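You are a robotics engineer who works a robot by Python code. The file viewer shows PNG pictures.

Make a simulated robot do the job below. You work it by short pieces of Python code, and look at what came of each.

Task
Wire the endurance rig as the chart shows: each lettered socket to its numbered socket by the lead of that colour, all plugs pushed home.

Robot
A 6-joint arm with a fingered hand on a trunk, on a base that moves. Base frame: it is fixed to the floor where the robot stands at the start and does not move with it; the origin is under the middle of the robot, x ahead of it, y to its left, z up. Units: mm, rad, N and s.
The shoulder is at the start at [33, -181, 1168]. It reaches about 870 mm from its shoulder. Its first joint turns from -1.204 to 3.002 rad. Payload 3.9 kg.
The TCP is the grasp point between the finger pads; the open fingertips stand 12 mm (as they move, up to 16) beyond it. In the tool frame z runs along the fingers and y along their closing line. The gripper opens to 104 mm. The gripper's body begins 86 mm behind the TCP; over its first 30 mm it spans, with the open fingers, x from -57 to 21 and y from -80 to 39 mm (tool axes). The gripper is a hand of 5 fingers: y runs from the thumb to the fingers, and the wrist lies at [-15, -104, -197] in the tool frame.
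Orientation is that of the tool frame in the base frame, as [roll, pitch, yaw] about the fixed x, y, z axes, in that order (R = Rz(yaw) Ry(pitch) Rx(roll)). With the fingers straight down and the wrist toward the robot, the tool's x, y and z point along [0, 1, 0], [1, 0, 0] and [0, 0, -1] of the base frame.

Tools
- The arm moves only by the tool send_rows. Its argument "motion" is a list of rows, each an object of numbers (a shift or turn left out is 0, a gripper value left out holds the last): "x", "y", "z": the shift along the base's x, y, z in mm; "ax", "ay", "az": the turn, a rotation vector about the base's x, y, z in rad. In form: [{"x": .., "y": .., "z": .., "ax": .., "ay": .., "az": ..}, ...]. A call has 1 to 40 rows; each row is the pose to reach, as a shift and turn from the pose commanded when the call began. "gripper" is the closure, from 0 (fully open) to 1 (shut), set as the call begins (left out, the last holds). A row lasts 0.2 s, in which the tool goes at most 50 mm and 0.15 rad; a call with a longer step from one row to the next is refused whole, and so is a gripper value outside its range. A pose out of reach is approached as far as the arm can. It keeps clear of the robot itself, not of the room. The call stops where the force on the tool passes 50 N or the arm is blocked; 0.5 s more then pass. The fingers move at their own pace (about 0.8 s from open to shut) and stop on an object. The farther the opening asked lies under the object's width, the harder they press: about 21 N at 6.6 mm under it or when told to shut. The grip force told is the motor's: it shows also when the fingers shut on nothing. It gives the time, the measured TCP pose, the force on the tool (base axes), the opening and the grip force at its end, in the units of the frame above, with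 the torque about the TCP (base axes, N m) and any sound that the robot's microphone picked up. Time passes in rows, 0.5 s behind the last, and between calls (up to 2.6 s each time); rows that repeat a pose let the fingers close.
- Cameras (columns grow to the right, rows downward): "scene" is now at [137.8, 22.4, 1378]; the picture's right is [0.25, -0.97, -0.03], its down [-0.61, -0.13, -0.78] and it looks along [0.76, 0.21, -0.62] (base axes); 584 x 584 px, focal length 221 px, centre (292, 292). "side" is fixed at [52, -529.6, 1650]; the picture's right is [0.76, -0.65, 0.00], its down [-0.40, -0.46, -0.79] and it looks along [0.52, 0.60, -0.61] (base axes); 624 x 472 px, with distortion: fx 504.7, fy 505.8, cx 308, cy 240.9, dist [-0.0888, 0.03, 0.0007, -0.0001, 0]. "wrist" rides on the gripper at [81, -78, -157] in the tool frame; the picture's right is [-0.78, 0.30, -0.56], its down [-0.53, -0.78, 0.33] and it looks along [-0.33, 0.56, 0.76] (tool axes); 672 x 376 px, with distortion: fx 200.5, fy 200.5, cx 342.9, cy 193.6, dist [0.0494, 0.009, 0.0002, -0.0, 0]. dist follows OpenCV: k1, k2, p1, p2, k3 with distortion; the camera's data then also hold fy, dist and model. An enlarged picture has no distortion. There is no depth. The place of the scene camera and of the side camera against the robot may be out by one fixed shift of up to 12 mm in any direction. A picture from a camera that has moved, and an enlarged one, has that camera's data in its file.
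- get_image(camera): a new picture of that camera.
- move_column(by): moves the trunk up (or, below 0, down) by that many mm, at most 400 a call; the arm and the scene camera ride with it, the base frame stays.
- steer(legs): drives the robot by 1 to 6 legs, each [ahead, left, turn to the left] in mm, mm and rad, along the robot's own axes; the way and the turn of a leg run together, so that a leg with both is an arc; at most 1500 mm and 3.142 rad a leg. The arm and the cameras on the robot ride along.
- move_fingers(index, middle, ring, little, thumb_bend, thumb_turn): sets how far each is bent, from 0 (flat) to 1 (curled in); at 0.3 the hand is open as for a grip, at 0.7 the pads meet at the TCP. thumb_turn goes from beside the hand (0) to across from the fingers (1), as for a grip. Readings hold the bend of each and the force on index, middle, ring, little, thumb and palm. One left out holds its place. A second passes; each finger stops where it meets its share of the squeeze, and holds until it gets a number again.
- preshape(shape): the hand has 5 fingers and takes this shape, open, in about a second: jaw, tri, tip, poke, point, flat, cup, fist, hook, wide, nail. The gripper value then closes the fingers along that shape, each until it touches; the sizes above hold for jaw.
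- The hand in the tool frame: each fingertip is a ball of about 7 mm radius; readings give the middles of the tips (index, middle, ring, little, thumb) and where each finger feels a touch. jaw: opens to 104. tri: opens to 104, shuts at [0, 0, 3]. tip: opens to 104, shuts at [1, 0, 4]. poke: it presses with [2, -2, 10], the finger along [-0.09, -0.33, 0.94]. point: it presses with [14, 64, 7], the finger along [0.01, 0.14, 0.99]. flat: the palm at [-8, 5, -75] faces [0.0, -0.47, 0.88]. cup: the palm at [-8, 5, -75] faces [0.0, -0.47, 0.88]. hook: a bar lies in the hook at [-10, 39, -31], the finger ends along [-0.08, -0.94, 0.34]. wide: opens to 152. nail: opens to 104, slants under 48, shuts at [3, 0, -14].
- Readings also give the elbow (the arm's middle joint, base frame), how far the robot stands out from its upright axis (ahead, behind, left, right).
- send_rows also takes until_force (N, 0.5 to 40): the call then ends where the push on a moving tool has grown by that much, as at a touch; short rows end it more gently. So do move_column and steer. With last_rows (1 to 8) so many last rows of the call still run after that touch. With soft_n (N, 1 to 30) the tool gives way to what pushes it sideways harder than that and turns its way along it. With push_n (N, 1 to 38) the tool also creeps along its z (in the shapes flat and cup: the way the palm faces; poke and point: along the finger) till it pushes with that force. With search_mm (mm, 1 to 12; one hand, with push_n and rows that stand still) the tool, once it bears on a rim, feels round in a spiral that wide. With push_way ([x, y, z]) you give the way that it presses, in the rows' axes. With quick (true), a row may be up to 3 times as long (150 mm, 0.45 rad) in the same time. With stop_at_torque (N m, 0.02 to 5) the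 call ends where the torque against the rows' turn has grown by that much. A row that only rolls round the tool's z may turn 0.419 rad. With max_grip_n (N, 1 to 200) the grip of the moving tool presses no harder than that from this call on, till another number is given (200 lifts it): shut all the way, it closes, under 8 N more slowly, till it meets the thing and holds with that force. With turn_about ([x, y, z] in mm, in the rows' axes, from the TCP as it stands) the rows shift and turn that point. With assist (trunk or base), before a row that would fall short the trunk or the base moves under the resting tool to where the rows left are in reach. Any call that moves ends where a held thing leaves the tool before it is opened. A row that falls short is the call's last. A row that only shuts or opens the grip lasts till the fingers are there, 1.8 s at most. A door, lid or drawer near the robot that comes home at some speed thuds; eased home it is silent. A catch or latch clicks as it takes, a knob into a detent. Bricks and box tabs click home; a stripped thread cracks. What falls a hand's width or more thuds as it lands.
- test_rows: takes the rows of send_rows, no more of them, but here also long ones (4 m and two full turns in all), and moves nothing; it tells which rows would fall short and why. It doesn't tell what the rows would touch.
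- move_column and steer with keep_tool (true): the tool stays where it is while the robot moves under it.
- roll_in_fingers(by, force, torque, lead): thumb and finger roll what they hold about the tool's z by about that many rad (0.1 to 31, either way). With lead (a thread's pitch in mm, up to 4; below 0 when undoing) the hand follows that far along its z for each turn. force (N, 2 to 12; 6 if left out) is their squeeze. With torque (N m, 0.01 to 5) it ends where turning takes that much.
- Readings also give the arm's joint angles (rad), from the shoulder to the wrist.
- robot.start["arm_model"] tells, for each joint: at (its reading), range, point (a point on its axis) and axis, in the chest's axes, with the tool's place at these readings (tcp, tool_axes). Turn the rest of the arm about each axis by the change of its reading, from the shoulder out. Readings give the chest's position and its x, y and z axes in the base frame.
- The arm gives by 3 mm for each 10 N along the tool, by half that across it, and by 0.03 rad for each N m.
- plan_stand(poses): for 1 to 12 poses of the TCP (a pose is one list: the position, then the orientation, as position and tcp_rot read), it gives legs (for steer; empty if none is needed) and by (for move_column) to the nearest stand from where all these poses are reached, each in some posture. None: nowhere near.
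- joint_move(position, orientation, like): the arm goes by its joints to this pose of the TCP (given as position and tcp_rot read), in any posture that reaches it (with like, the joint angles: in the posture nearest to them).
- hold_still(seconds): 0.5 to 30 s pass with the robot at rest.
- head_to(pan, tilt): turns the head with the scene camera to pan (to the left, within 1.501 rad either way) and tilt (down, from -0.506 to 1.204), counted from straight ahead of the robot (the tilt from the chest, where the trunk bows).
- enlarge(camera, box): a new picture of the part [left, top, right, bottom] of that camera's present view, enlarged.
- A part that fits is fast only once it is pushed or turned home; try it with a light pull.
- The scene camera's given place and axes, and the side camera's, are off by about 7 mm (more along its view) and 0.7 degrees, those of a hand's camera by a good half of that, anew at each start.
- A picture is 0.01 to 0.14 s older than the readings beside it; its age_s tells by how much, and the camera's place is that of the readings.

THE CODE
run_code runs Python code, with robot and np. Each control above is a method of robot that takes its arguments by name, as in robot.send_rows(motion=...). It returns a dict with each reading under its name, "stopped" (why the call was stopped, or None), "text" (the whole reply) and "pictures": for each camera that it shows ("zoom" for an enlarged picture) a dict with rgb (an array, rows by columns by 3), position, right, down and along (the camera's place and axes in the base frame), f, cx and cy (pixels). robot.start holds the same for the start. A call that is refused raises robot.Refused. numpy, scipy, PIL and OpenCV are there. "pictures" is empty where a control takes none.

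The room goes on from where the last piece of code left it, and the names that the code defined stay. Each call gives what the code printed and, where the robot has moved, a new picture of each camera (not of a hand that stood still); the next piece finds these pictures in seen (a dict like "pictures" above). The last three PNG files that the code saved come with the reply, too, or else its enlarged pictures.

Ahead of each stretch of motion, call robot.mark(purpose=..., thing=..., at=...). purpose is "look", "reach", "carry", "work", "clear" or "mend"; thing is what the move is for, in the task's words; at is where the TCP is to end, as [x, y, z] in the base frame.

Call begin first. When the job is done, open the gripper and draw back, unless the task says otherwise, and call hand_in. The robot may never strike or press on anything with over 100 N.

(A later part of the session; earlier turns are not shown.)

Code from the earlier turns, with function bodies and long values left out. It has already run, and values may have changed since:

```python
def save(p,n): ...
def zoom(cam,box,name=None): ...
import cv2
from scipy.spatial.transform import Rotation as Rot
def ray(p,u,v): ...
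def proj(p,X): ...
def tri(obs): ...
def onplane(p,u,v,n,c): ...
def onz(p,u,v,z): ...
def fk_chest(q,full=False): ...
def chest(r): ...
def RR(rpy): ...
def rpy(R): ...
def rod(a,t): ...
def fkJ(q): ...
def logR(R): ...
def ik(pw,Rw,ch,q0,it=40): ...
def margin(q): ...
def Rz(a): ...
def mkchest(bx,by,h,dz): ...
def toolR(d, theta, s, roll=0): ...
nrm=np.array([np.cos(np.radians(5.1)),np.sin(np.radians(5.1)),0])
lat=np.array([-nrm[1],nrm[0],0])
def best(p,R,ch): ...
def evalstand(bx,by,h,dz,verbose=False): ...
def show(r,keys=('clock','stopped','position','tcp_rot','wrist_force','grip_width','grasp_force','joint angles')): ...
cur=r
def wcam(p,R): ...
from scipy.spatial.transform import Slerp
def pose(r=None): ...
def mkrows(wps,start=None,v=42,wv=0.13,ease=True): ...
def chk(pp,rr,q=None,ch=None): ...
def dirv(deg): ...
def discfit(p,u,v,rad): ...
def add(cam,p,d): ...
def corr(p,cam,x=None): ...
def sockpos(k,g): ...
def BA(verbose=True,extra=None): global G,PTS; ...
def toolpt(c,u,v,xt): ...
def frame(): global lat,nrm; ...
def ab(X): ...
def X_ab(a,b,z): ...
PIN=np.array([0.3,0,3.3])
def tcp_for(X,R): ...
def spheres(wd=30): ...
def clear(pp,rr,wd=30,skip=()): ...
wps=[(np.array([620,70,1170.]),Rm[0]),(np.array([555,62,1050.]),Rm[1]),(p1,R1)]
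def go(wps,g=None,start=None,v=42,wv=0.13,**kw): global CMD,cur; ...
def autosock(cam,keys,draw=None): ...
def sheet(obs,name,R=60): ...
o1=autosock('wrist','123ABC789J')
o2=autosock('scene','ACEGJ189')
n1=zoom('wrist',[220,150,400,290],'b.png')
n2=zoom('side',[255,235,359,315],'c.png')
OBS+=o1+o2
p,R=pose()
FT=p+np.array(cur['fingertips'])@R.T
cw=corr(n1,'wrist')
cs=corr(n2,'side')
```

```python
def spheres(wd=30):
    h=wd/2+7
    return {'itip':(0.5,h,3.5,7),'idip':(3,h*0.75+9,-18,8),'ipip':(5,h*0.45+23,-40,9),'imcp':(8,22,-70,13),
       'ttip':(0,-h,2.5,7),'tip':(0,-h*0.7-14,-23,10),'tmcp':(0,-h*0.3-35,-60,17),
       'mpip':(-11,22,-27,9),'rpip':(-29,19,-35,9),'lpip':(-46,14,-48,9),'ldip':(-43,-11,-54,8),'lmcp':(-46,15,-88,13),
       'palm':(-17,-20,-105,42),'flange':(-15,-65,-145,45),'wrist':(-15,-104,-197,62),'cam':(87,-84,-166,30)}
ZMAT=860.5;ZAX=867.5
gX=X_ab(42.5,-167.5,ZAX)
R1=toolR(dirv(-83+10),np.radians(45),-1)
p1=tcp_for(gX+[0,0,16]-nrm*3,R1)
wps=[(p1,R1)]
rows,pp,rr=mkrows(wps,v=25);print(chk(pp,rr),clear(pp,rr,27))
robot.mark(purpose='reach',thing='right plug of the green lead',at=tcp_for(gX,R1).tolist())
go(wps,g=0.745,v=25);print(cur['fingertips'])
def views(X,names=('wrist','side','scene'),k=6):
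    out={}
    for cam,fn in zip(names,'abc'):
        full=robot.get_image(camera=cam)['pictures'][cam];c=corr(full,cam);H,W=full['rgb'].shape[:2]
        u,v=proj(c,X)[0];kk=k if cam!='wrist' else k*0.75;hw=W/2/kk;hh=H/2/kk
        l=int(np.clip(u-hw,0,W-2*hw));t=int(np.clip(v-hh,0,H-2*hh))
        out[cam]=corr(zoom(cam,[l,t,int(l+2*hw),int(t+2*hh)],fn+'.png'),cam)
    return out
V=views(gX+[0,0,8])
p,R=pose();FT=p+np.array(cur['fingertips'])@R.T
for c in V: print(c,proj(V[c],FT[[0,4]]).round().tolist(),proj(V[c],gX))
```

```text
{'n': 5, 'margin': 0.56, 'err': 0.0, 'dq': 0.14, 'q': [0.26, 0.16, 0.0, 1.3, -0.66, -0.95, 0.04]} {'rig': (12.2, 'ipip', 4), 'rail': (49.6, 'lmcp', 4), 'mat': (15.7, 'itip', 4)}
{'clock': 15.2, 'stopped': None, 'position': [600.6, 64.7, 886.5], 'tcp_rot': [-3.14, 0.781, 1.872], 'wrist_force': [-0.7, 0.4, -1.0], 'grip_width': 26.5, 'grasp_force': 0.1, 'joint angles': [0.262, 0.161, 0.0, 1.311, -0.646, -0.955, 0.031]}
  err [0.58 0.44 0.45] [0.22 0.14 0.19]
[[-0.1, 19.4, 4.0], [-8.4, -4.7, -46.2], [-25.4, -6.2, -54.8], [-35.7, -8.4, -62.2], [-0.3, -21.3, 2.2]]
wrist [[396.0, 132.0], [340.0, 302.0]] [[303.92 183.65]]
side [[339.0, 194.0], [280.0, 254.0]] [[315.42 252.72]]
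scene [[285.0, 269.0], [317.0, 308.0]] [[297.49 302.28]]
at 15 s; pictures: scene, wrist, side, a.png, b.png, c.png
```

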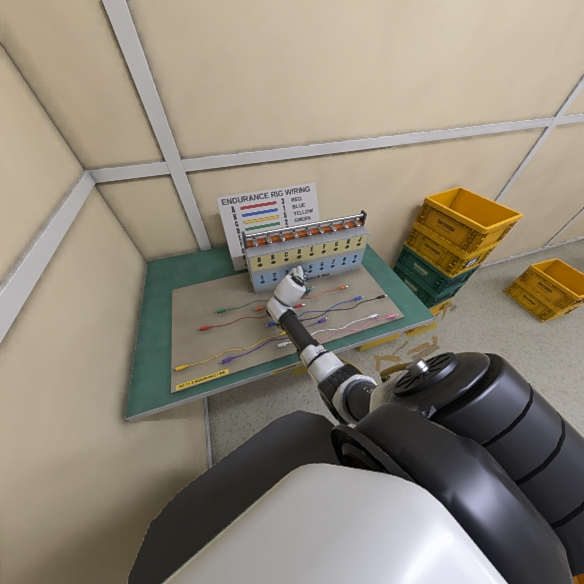

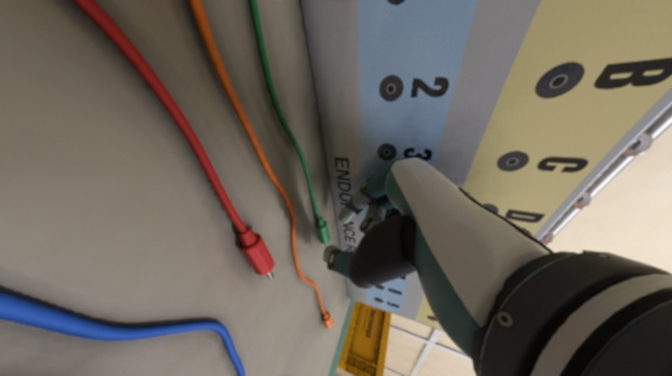

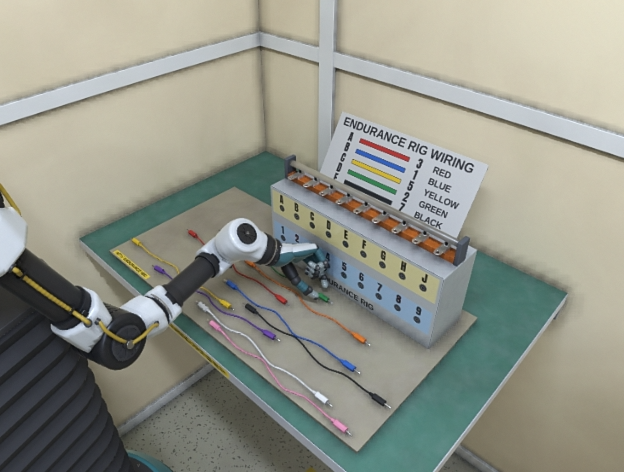

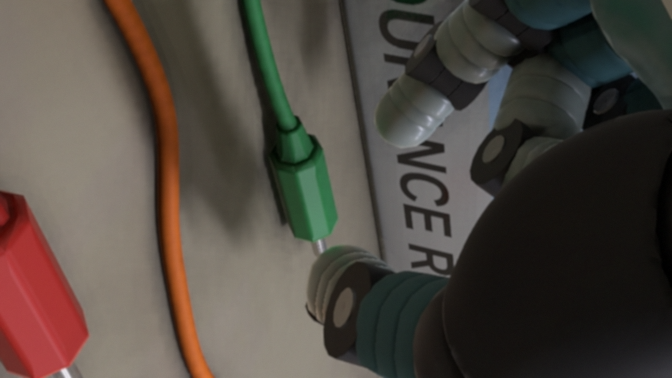

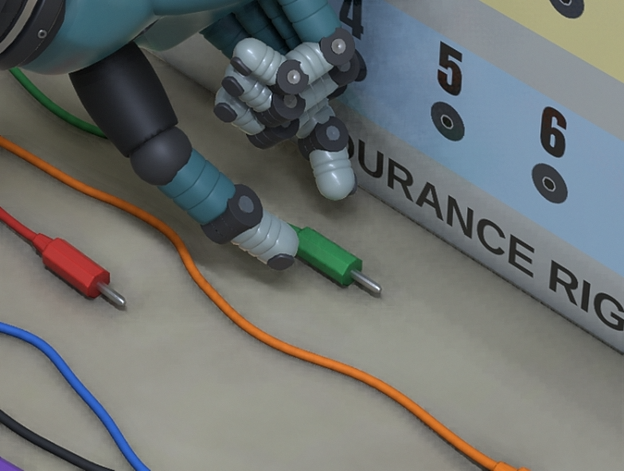

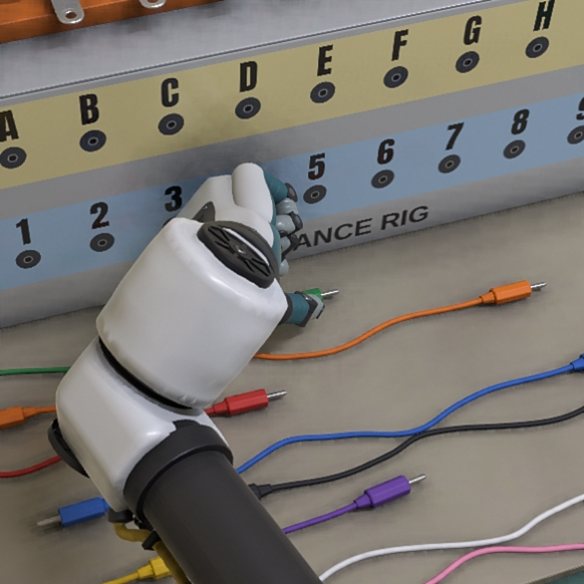

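```python
p2=tcp_for(gX+[0,0,-5]-nrm*1,R1)
go([(p2,R1)],v=3.0,until_force=2.0);print(cur['text'])
p,R=pose();print('pinch',ab(p+R@PIN))
V=views(gX)
```

```text
{'clock': 17.5, 'stopped': "stopped in row 9: the force on the tool changed by as much as was asked; the commanded pose now lies on the row's line, as far along as the tool got", 'position': [603.2, 66.1, 870.1], 'tcp_rot': [-3.138, 0.781, 1.873], 'wrist_force': [-0.4, 0.0, -0.6], 'grip_width': 27.9, 'grasp_force': 0.0, 'joint angles': [0.264, 0.159, 0.0, 1.25, -0.675, -0.908, 0.077]}
  err [1.19 1.67 5.05] [0.2  0.21 0.17]
clock: 17.5
position: [603.2, 66.1, 870.1]
tcp_rot: [-3.138, 0.781, 1.873]
wrist_force: [-0.4, 0.0, -0.6]
torque: [0.02, 0.01, -0.02]
grip_width: 27.9
grasp_force: 0.0
shape: tip
bend: [0.6, 0.93, 0.95, 0.96, 0.59, 1.0]
finger forces: [0.0, 0.1, 0.1, 0.0, 0.7, 0.1]
fingertips: [[-0.4, 19.7, 3.3], [-8.4, -4.7, -46.2], [-25.4, -6.2, -54.8], [-35.7, -8.4, -62.2], [-0.3, -21.3, 2.2]]
touch: [-, -, -, -, [2.8, -25.5, 12.8]]
joint angles: [0.264, 0.159, 0.0, 1.25, -0.675, -0.908, 0.077]
elbow: [159.1, 103.7, 1025.8]
joints allow a turn about the tool's z of: [1.396, -1.745]
trunk travel left (down, up): [-434.0, 23.0]
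robot x, y, heading: [-43.3, 275.2, 0.384]
stands out: [568.0, 302.0, 284.0, 450.0]
chest position: [-65.3, 261.6, 1330.6]
chest axes: [[0.9284, 0.3716, -0.0028], [-0.3716, 0.9284, 0.0025], [0.0035, -0.0013, 1.0]]
head pan, tilt: [-0.599, 0.85]
stopped in row 9: the force on the tool changed by as much as was asked; the commanded pose now lies on the row's line, as far along as the tool got
pinch [  42.18 -165.92  867.55]
at 18 s; pictures: scene, wrist, side, a.png, b.png, c.png
```

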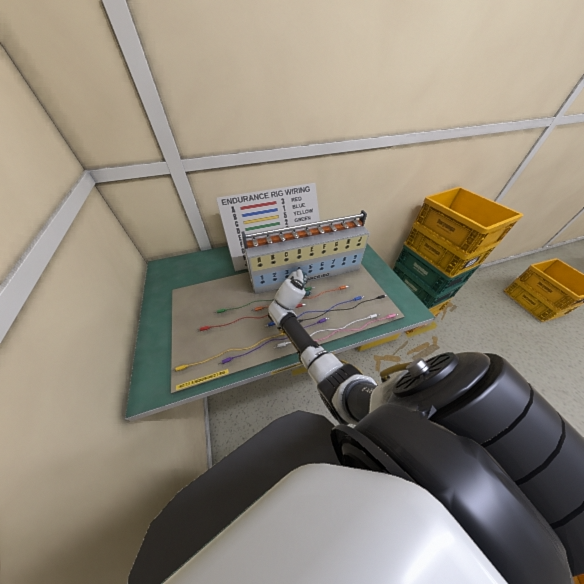

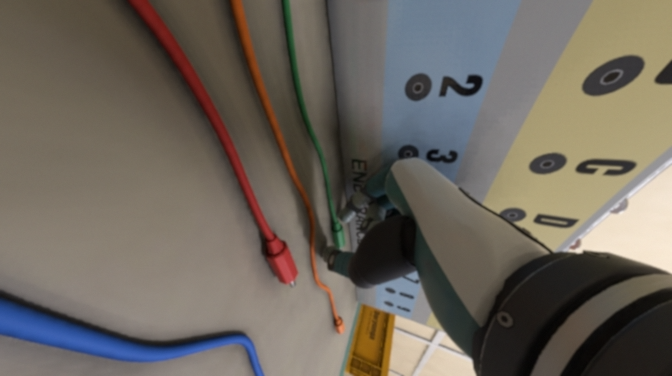

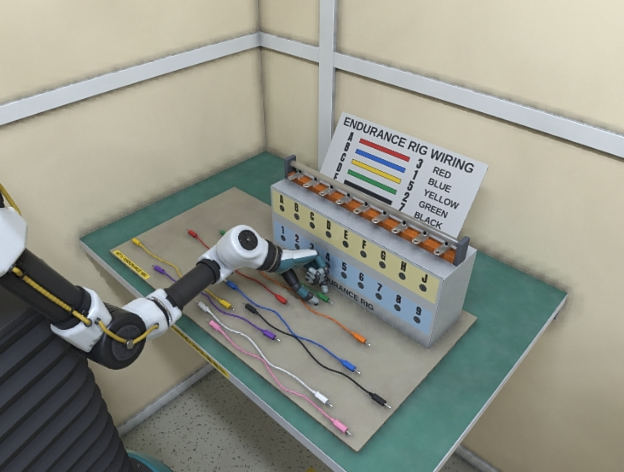

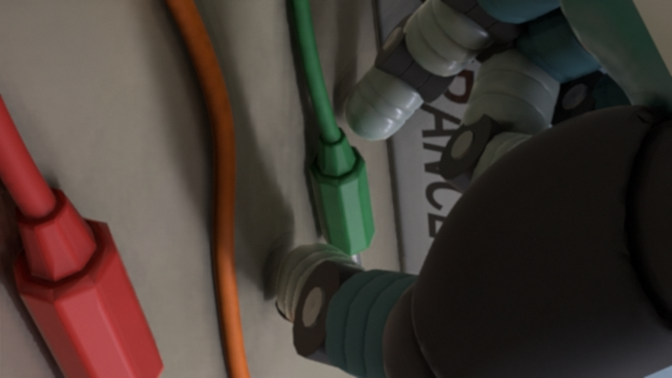

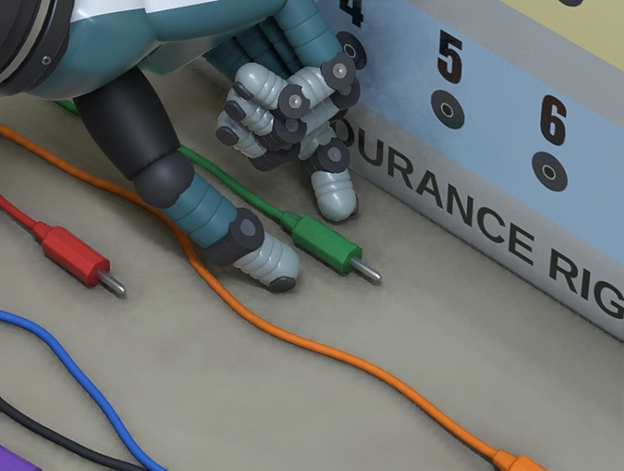

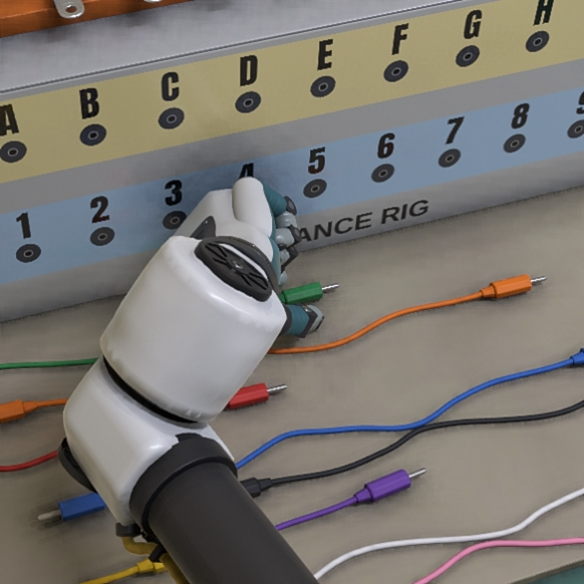

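```python
def rel(shifts,g=None,**kw):
    global cur
    rows=[dict(x=float(s[0]),y=float(s[1]),z=float(s[2])) for s in shifts]
    if g is not None: kw['gripper']=g
    cur=robot.send_rows(motion=rows,**kw);show(cur,('clock','stopped','position','wrist_force','torque','grip_width','grasp_force','finger forces'));return cur
s=-lat*3+[0,0,0.6]
rel([s,s,s,s],g=1.0);print(cur['fingertips'],cur.get('touch'))
V=views(gX)
```

```text
{'clock': 18.8, 'stopped': None, 'position': [602.9, 62.2, 870.0], 'wrist_force': [0.5, -0.7, 0.5], 'torque': [0.05, 0.01, 0.0], 'grip_width': 9.3, 'grasp_force': 18.3, 'finger forces': [5.7, 0.1, 0.1, 0.0, 4.8, 0.1]}
[[2.2, 10.9, 4.4], [-9.0, -4.8, -47.7], [-25.2, -6.7, -56.1], [-35.7, -8.4, -62.2], [0.4, -10.5, 2.9]] [[2.2, 6.1, 4.8], None, None, None, [1.3, -4.5, 4.1]]
at 19 s; pictures: scene, wrist, side, a.png, b.png, c.png
```

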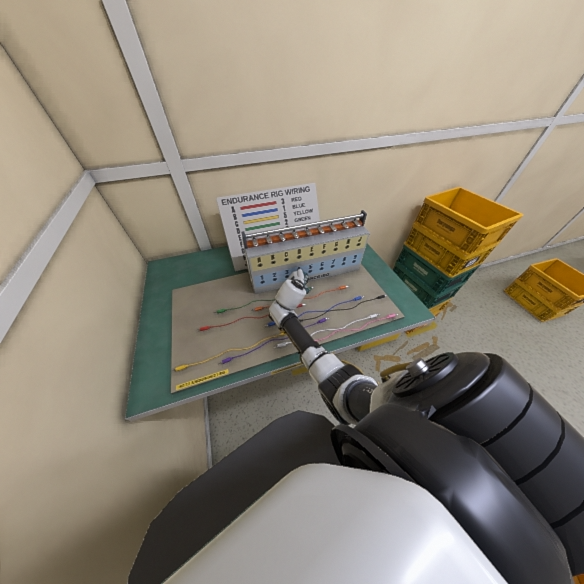

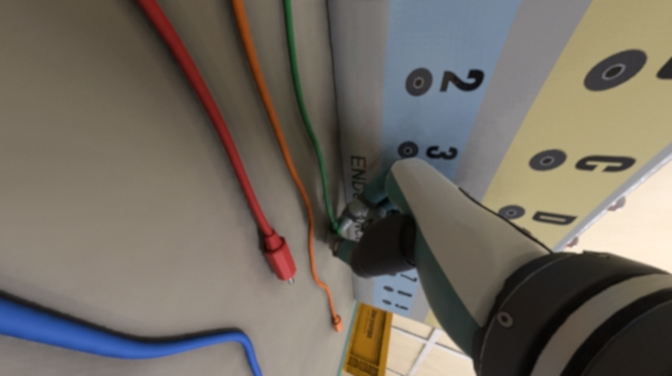

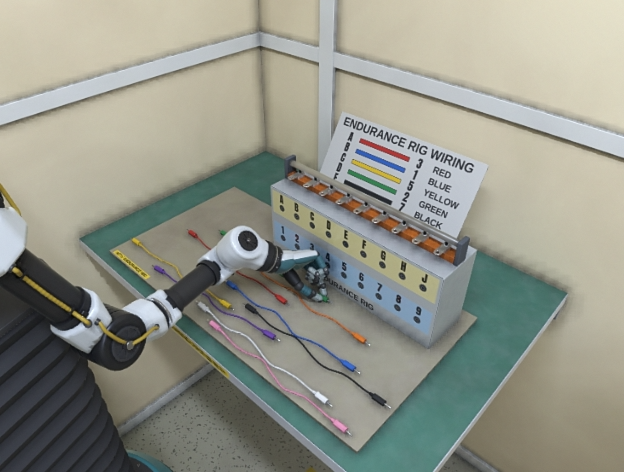

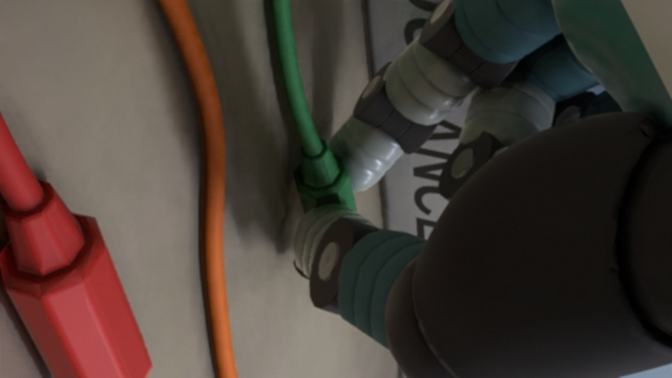

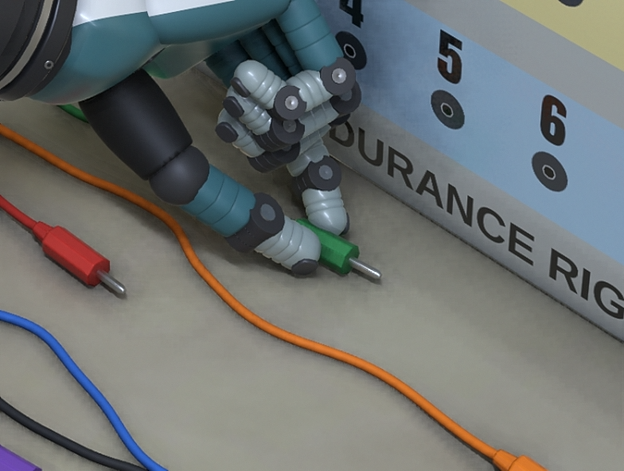

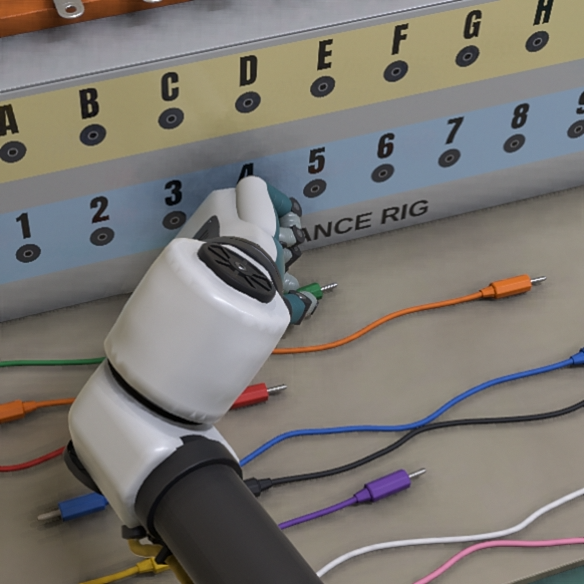

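```python
def hold(tip,d):
    global HT,HD
    p,R=pose();HT=R.T@(np.array(tip)-p);HD=R.T@np.array(d);HD/=np.linalg.norm(HD);print('in hand: tip',HT,'dir',HD)
def align(R,d):
    a=R@HD;ax=np.cross(a,d);s=np.linalg.norm(ax)
    return R if s<1e-9 else rod(ax/s,np.arctan2(s,a@d))@R
def ins_pose(k,gap,R):
    return sockpos(k,G)-nrm*gap-R@HT
hold(X_ab(40.4,-198.5,867.3),dirv(-83))
p,R=pose()
R2=Rz(G[3]/1000-np.radians(-83))@R
p2=ins_pose('2',14,R2)
Rm=Slerp([0,1],Rot.from_matrix([R,R2]))([0.05,0.7]).as_matrix()
wps=[(p+[0,0,25]-nrm*8,Rm[0]),(X_ab(72,-85,925),Rm[1]),(p2,R2)]
rows,pp,rr=mkrows(wps,v=35);print(chk(pp,rr),clear(pp,rr,12))
robot.mark(purpose='carry',thing='green lead plug to socket 2',at=ins_pose('2',-13,R2).tolist())
go(wps,v=35);print(cur['fingertips'],cur.get('touch'),cur['finger forces'])
V=views(sockpos('2',G)-nrm*20)
p,R=pose()
for c in V: print(c,proj(V[c],[p+R@HT,p+R@(HT-13.3*HD),sockpos('2',G)]).round().tolist())
```

```text
in hand: tip [-19.65  -3.83  23.7 ] dir [-0.69 -0.18  0.7 ]
{'n': 13, 'margin': 0.59, 'err': 0.1, 'dq': 0.18, 'q': [0.22, 0.54, 0.0, 1.6, 1.18, -1.06, -1.81]} {'rig': (21.4, 'ipip', 0), 'rail': (54.0, 'lmcp', 0), 'mat': (20.7, 'itip', 0)}
{'clock': 21.4, 'stopped': 'stopped in row 10: the held thing left the tool; the commanded pose is now the measured one', 'position': [566.8, 135.1, 925.1], 'tcp_rot': [-3.133, 0.795, 2.861], 'wrist_force': [-0.4, -0.1, -0.5], 'grip_width': 0.1, 'grasp_force': 12.2, 'joint angles': [-0.007, 0.415, 0.0, 1.859, 0.456, -0.852, -1.073]}
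  err [-24.61 -44.51   1.3 ] [ -0.42  -0.23 -31.44]
[[1.1, 5.9, 3.6], [-7.0, -4.2, -47.2], [-25.2, -6.7, -56.1], [-35.7, -8.4, -62.2], [0.0, -6.9, 3.0]] None [0.0, 0.0, 0.0, 0.0, 0.1, 0.0]
wrist [[272.0, 403.0], [266.0, 371.0], [355.0, 208.0]]
side [[372.0, 340.0], [337.0, 346.0], [349.0, 220.0]]
scene [[398.0, 305.0], [393.0, 320.0], [288.0, 277.0]]
at 21 s; pictures: scene, wrist, side, a.png, b.png, c.png
```

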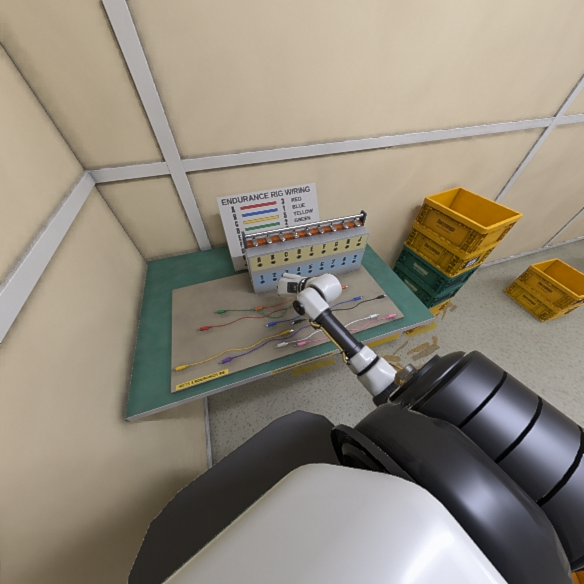

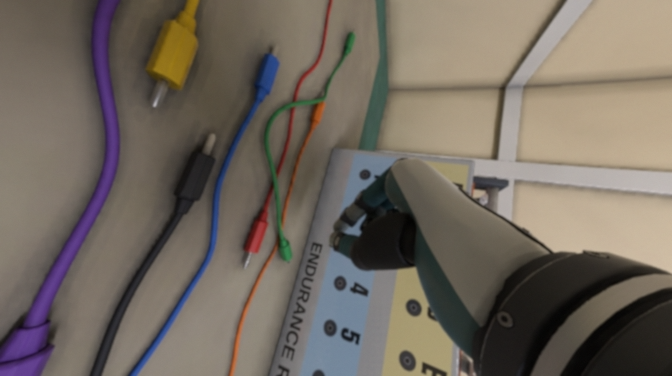

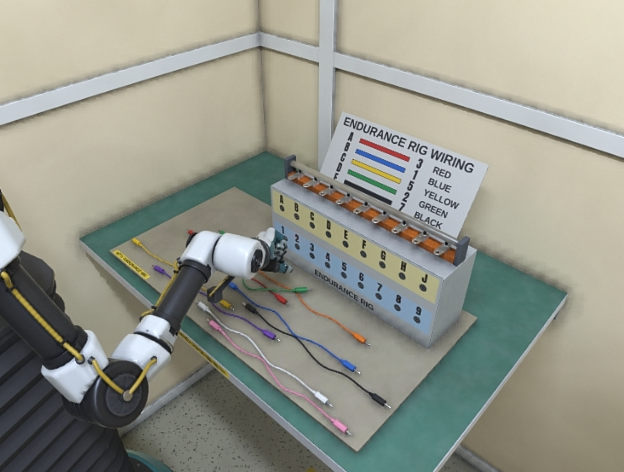

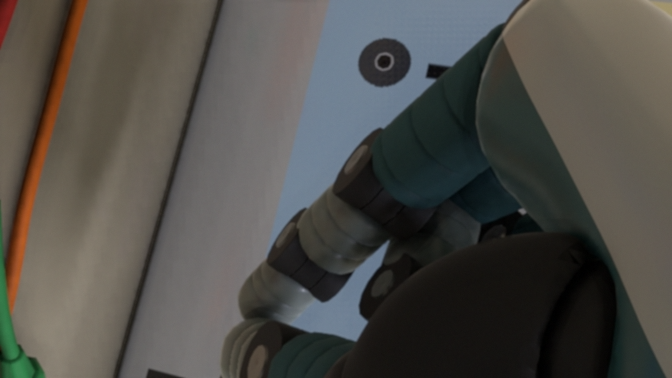

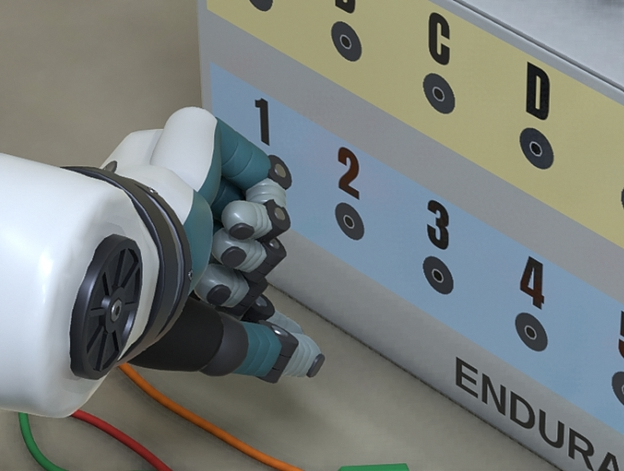

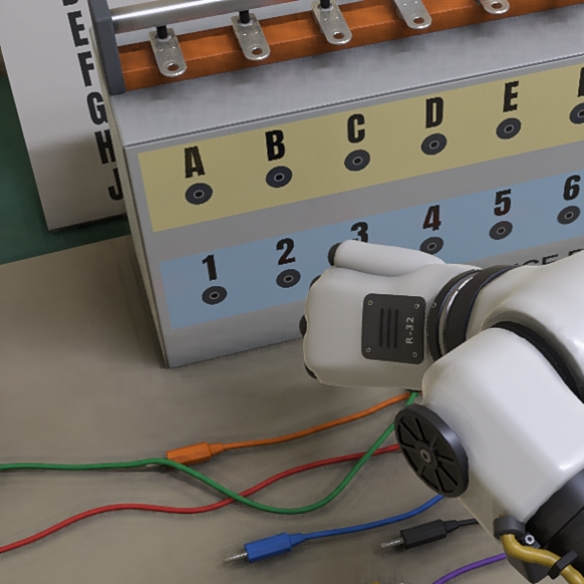

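```python
a1=corr(zoom('wrist',[220,205,332,285],'a.png'),'wrist')
a2=corr(zoom('side',[250,250,354,330],'b.png'),'side')
a3=corr(zoom('wrist',[110,10,260,130],'c.png'),'wrist')
print(cur['text'])
```

```text
clock: 21.4
position: [566.8, 135.1, 925.1]
tcp_rot: [-3.133, 0.795, 2.861]
wrist_force: [-0.4, -0.1, -0.5]
torque: [0.0, -0.01, -0.03]
grip_width: 0.1
grasp_force: 12.2
shape: tip
bend: [0.68, 0.93, 0.95, 0.96, 0.7, 1.0]
finger forces: [0.0, 0.0, 0.0, 0.0, 0.1, 0.0]
fingertips: [[1.1, 5.9, 3.6], [-7.0, -4.2, -47.2], [-25.2, -6.7, -56.1], [-35.7, -8.4, -62.2], [0.0, -6.9, 3.0]]
joint angles: [-0.007, 0.415, 0.0, 1.859, 0.456, -0.852, -1.073]
elbow: [110.1, -4.4, 1027.3]
joints allow a turn about the tool's z of: [0.698, -2.094]
trunk travel left (down, up): [-434.0, 23.0]
robot x, y, heading: [-43.2, 275.2, 0.384]
stands out: [538.0, 302.0, 284.0, 395.0]
chest position: [-66.4, 261.7, 1331.7]
chest axes: [[0.9284, 0.3716, -0.0021], [-0.3716, 0.9284, 0.0025], [0.0029, -0.0016, 1.0]]
head pan, tilt: [-0.599, 0.85]
stopped in row 10: the held thing left the tool; the commanded pose is now the measured one
at 21 s; pictures: a.png, b.png, c.png
```

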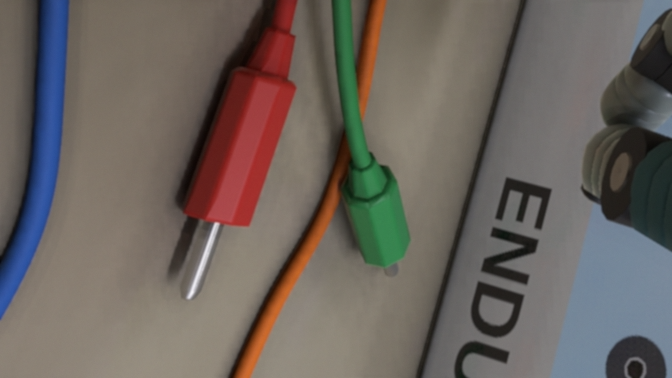

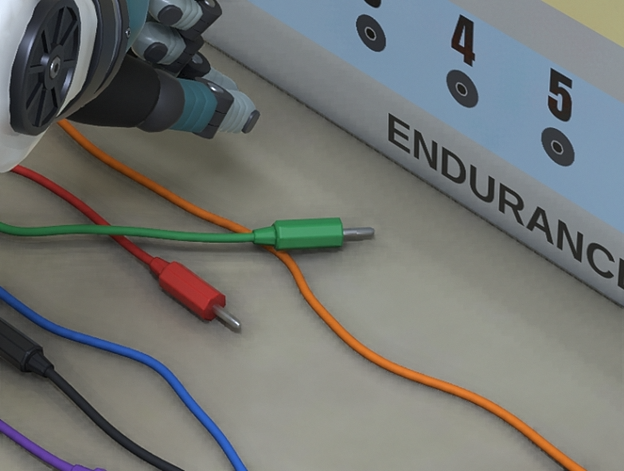

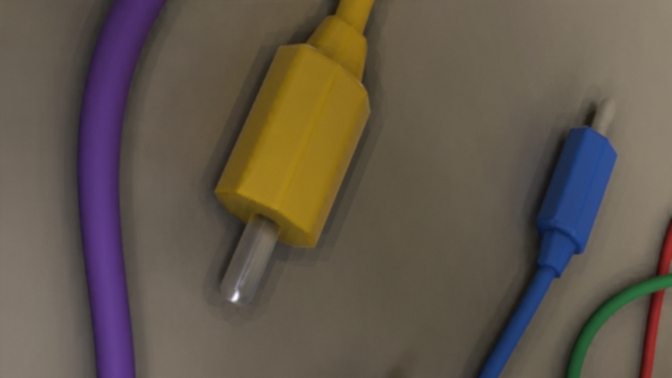

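```python
for n,a,b in [('r tip',(188,299),(241,331)),('r front',(213,220),(217,309)),('r relend',(281,33),(153,261)),('g tip',(394,274),(374,232)),('g relend',(361,160),(254,237))]:
    X,e=tri([(a1,*a),(a2,*b)]);print(n,X,ab(X),e)
def width(c,X,uv1,uv2):
    o,d1_=ray(c,*uv1);o,d2_=ray(c,*uv2);D=np.linalg.norm(X-o);return D*np.arccos(d1_@d2_)
Xr=tri([(a1,213,220),(a2,217,309)])[0];print('red front width',width(a1,Xr,(185,212),(250,226)))
Xy=onz(a3,264,217,866.5);print(Xy,'yellow front width',width(a3,Xy,(215,191),(315,246)),'pin',width(a3,Xy,(250,218),(278,230)),'cam',a3['position'])
print('green side',width(a2,tri([(a1,375,215),(a2,308,234)])[0],(308,219),(308,249)))
print('rig foot',[ab(onplane(a2,u,v,nrm,nrm@G[:3])) for u,v in ((215,48),(623,305))],[ab(onplane(a1,u,v,nrm,nrm@G[:3])) for u,v in ((522,5),(419,375))])
```

```text
r tip [532.58  87.01 866.14] [ 111.24 -137.1   866.14] [0.1, 0.1]
r front [532.05 100.77 866.37] [ 110.61 -123.36  866.37] [1.1, 1.1]
r relend [528.68 135.09 868.  ] [111.1  -88.87 868.  ] [1.4, 1.4]
g tip [605.48  95.32 865.12] [  37.9  -134.93  865.12] [0.7, 0.7]
g relend [564.55 118.15 870.81] [  76.77 -108.76  870.81] [1.1, 1.1]
red front width 11.031619558572185
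[428.99 168.6  866.5 ] yellow front width 11.899145064430108 pin 3.213015998824058 cam [379.71 112.4  980.69]
green side 11.453462816537831
rig foot [array([ -0.  ,  -6.07, 861.87]), array([   0.  , -228.23,  863.99])] [array([  0.  , -58.17, 860.55]), array([   0.  , -164.47,  860.82])]
at 21 s; pictures: none, as the robot has not moved
```

```python
gt=np.array([605.5,95.3,865.3]);gd=gt-np.array([564.55,118.15,870.8]);gd/=np.linalg.norm(gd)
R1=toolR(gd,np.radians(45),-1)
gX=gt-gd*(13.3+11);gX[2]=867.5
wps=[(tcp_for(gX+[-3,3,30],R1),R1),(tcp_for(gX+[0,0,11],R1),R1)]
rows,pp,rr=mkrows(wps,v=25);print(chk(pp,rr),clear(pp,rr,25))
robot.mark(purpose='mend',thing='slipped plug of the green lead',at=tcp_for(gX,R1).tolist())
go(wps,g=0.77,v=25);print(cur['fingertips'])
V=views(gX)
p,R=pose();FT=p+np.array(cur['fingertips'])@R.T
for c in V: print(c,proj(V[c],FT[[0,4]]).round().tolist(),proj(V[c],gX))
```

```text
{'n': 4, 'margin': 0.7, 'err': 0.2, 'dq': 0.11, 'q': [0.07, 0.38, 0.0, 1.65, 0.34, -0.82, -0.87]} {'rig': (37.3, 'lpip', 3), 'rail': (70.9, 'lpip', 1), 'mat': (10.7, 'itip', 3)}
{'clock': 22.7, 'stopped': None, 'position': [584.2, 107.1, 882.4], 'tcp_rot': [3.14, 0.663, 2.633], 'wrist_force': [0.0, -0.8, -0.3], 'grip_width': 23.0, 'grasp_force': 0.1, 'joint angles': [0.066, 0.375, 0.0, 1.667, 0.335, -0.834, -0.862]}
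  err [ 1.36 -0.84  1.12] [0.22 0.25 0.08]
[[0.1, 19.4, 4.5], [-8.1, -2.6, -46.9], [-25.2, -7.0, -54.5], [-37.6, -7.6, -62.5], [0.2, -19.9, 3.5]]
wrist [[416.0, 132.0], [359.0, 294.0]] [[339.07 193.92]]
side [[309.0, 181.0], [328.0, 250.0]] [[312.81 237.96]]
scene [[271.0, 279.0], [330.0, 291.0]] [[298.66 299.04]]
at 23 s; pictures: scene, wrist, side, a.png, b.png, c.png
```

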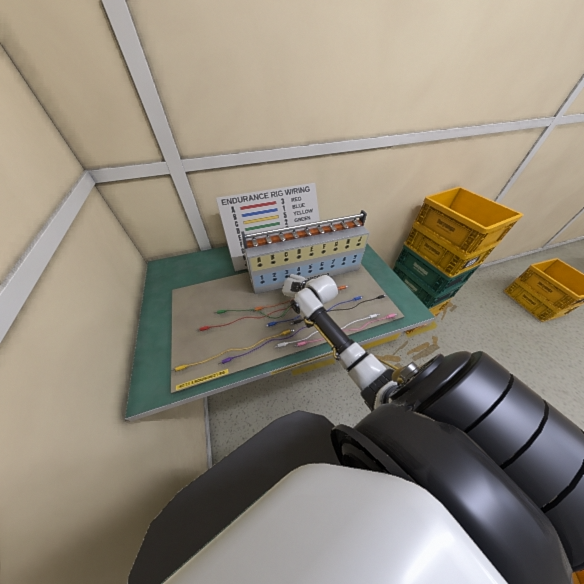

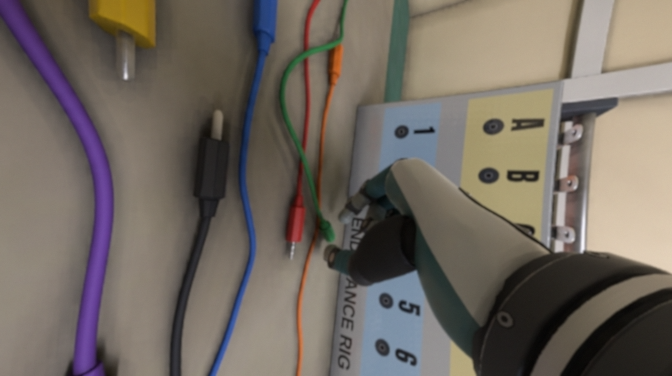

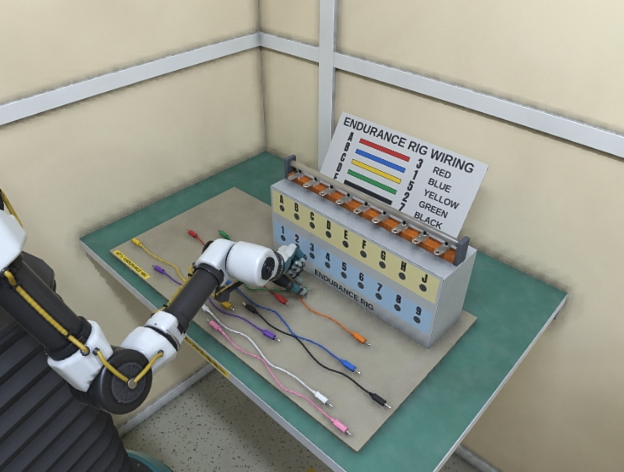

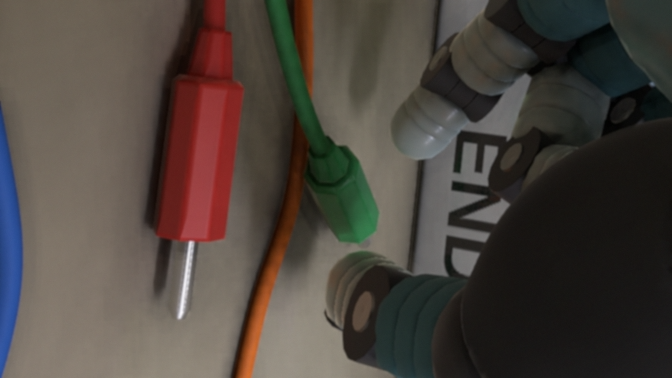

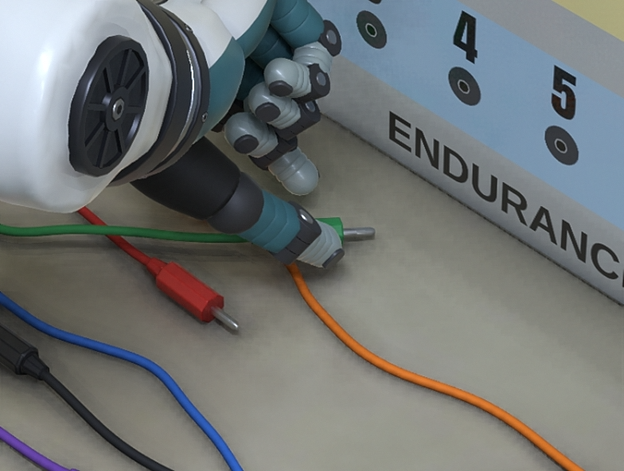

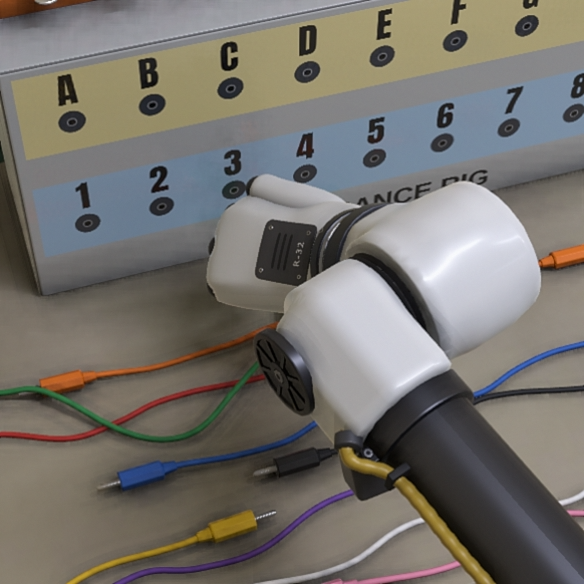

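```python
go([(tcp_for(gX+[0,0,-5]-gd*0.5,R1),R1)],v=3.0,until_force=3.0);print(cur['fingertips'],cur.get('touch'),cur['finger forces'])
p,R=pose();print('pinch',ab(p+R@PIN))
V=views(gX,('wrist','side'))
```

```text
{'clock': 24.5, 'stopped': "stopped in row 6: the force on the tool changed by as much as was asked; the commanded pose now lies on the row's line, as far along as the tool got", 'position': [580.4, 108.4, 871.0], 'tcp_rot': [3.139, 0.671, 2.633], 'wrist_force': [-0.9, -0.9, -0.6], 'grip_width': 23.5, 'grasp_force': 0.1, 'joint angles': [0.059, 0.361, 0.0, 1.642, 0.325, -0.799, -0.876]}
  err [-2.01  0.22  5.67] [ 0.04 -0.17  0.11]
[[0.1, 19.4, 4.5], [-8.1, -2.6, -46.9], [-25.2, -7.0, -54.5], [-37.6, -7.6, -62.5], [0.2, -19.9, 3.5]] None [0.0, 0.1, 0.0, 0.0, 0.1, 0.0]
pinch [  60.28 -120.81  868.23]
at 24 s; pictures: scene, wrist, side, a.png, b.png
```

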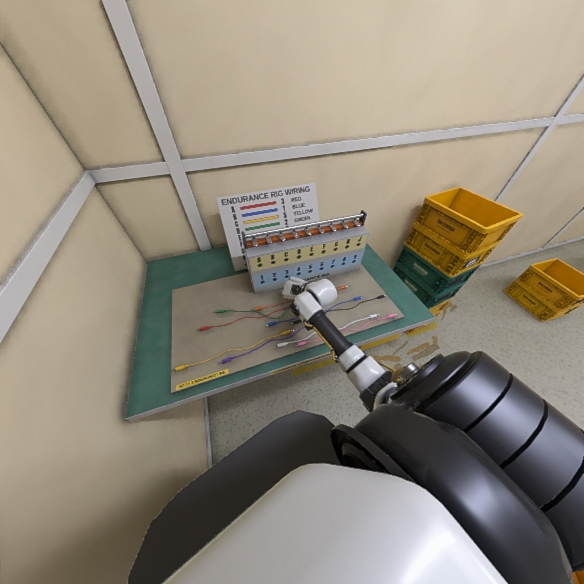

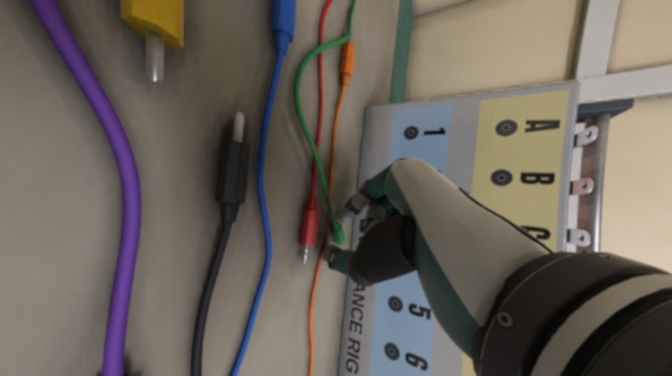

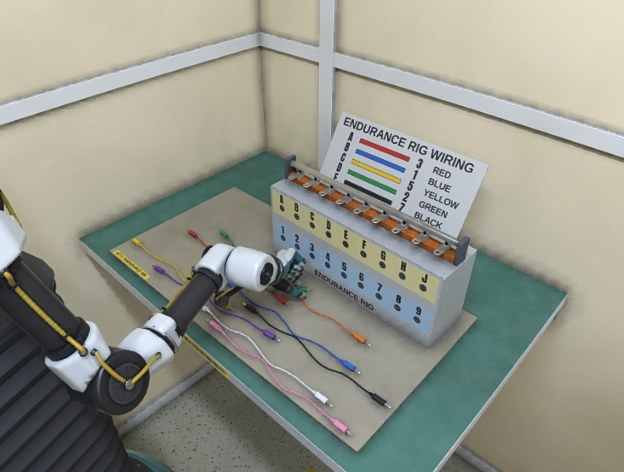

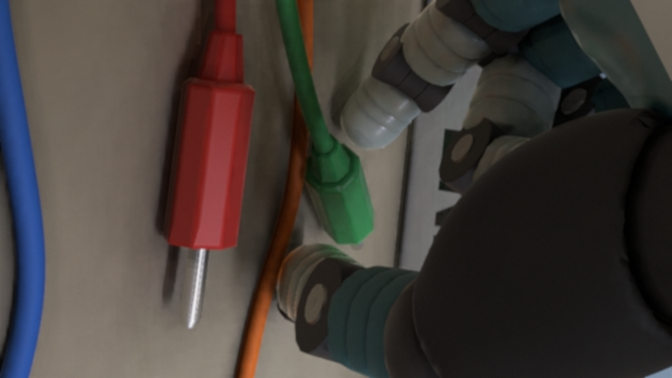

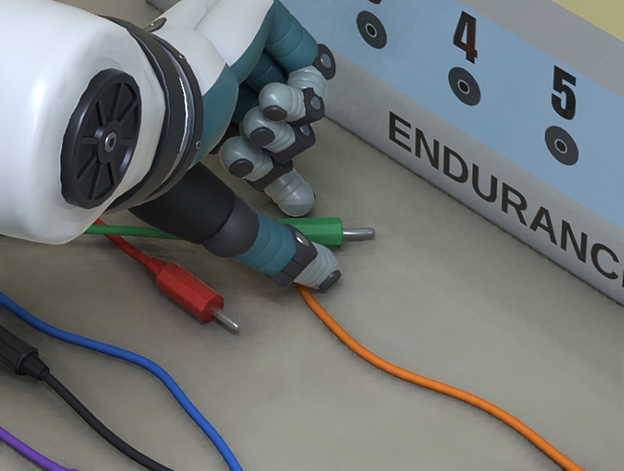

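```python
Z=[0,0,0]
rel([Z]*3,push_n=3,push_way=[0,0,-1]);print(cur['fingertips'],cur.get('touch'))
p,R=pose();print('pinch',ab(p+R@PIN))
rel([Z]*5,g=1.0,push_n=3,push_way=[0,0,-1]);print(cur['fingertips'],cur.get('touch'),cur['bend'])
p,R=pose();print('pinch',ab(p+R@PIN))
V=views(gX,('wrist','side'))
```

```text
{'clock': 25.2, 'stopped': None, 'position': [580.6, 108.6, 870.5], 'wrist_force': [0.5, 0.3, 3.0], 'torque': [-0.02, -0.01, -0.04], 'grip_width': 23.5, 'grasp_force': 0.1, 'finger forces': [1.6, 0.1, 0.1, 0.0, 1.5, 0.0]}
[[0.1, 19.4, 4.5], [-8.1, -2.6, -46.9], [-25.2, -7.0, -54.5], [-37.6, -7.6, -62.5], [-1.2, -19.6, 3.3]] [[3.5, 21.2, 12.7], None, None, None, [3.6, -23.3, 12.1]]
pinch [  60.07 -120.63  867.73]
{'clock': 26.7, 'stopped': None, 'position': [581.2, 110.4, 871.9], 'wrist_force': [1.5, 0.1, 3.6], 'torque': [0.07, -0.06, 0.0], 'grip_width': 2.9, 'grasp_force': 21.3, 'finger forces': [22.9, 0.0, 0.0, 0.1, 19.9, 0.0]}
[[2.2, 10.9, 3.7], [-8.1, -2.9, -51.7], [-25.3, -6.6, -59.8], [-36.4, -7.1, -66.8], [0.0, -7.6, 2.5]] [[2.4, 7.9, 5.7], None, None, None, [0.8, -3.6, 4.5]] [0.65, 0.96, 0.98, 0.99, 0.69, 1.0]
pinch [  59.31 -118.87  869.13]
at 27 s; pictures: scene, wrist, side, a.png, b.png
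```

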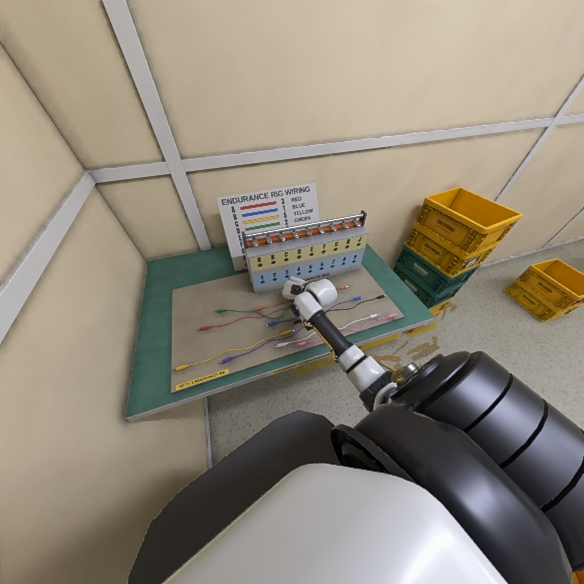

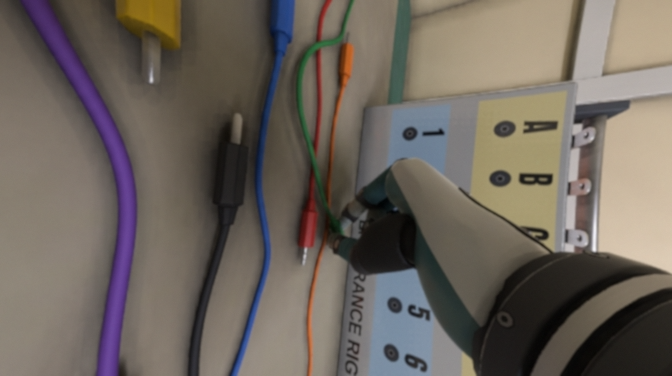

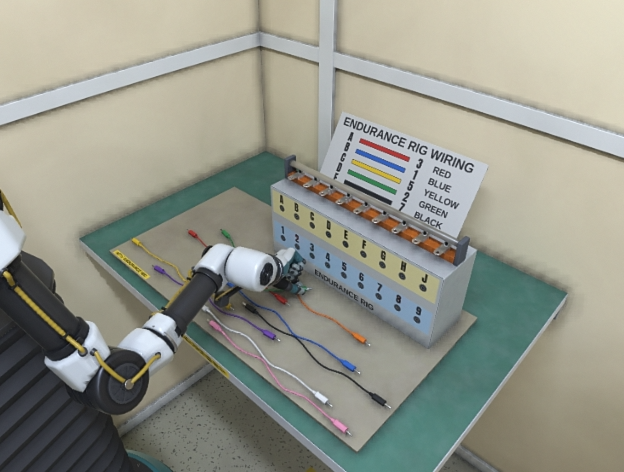

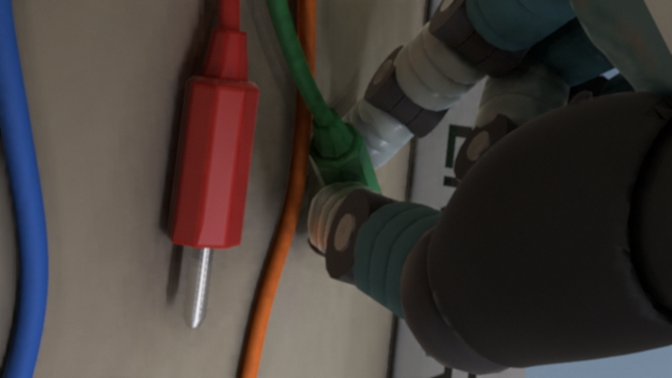

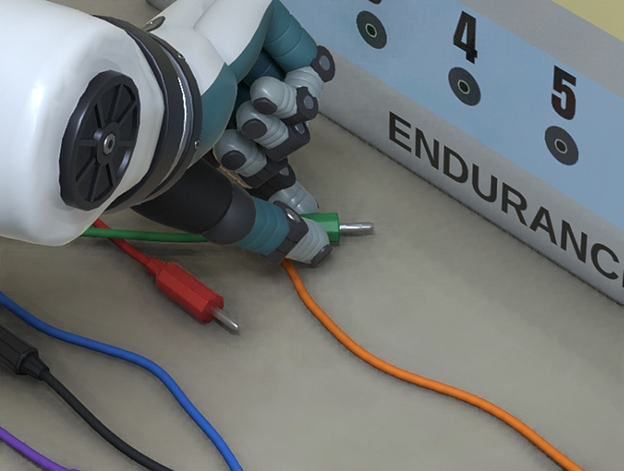

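```python
robot.mark(purpose='carry',thing='green lead plug to socket 2',at=ins_pose('2',-13,R2).tolist())
rel([[0,0,5],[-1,1,12],[-2,2,18]]);print(cur['fingertips'],cur.get('touch'),cur['bend'])
p,R=pose();V=views(p+R@PIN+R@np.array([-7,0,7]),('wrist','side'))
```

```text
{'clock': 27.8, 'stopped': None, 'position': [579.2, 109.6, 887.6], 'wrist_force': [0.1, 0.2, -0.3], 'torque': [-0.02, 0.01, 0.01], 'grip_width': 2.3, 'grasp_force': 10.0, 'finger forces': [9.8, 0.1, 0.1, 0.0, 10.2, 0.0]}
[[0.3, 11.0, 4.6], [-8.3, -2.0, -58.1], [-25.5, -4.2, -66.3], [-36.8, -5.8, -71.4], [0.2, -10.7, 2.9]] [[0.8, 5.4, 5.2], None, None, None, [1.2, -4.9, 4.1]] [0.65, 1.0, 1.0, 1.0, 0.69, 1.0]
at 28 s; pictures: scene, wrist, side, a.png, b.png
```

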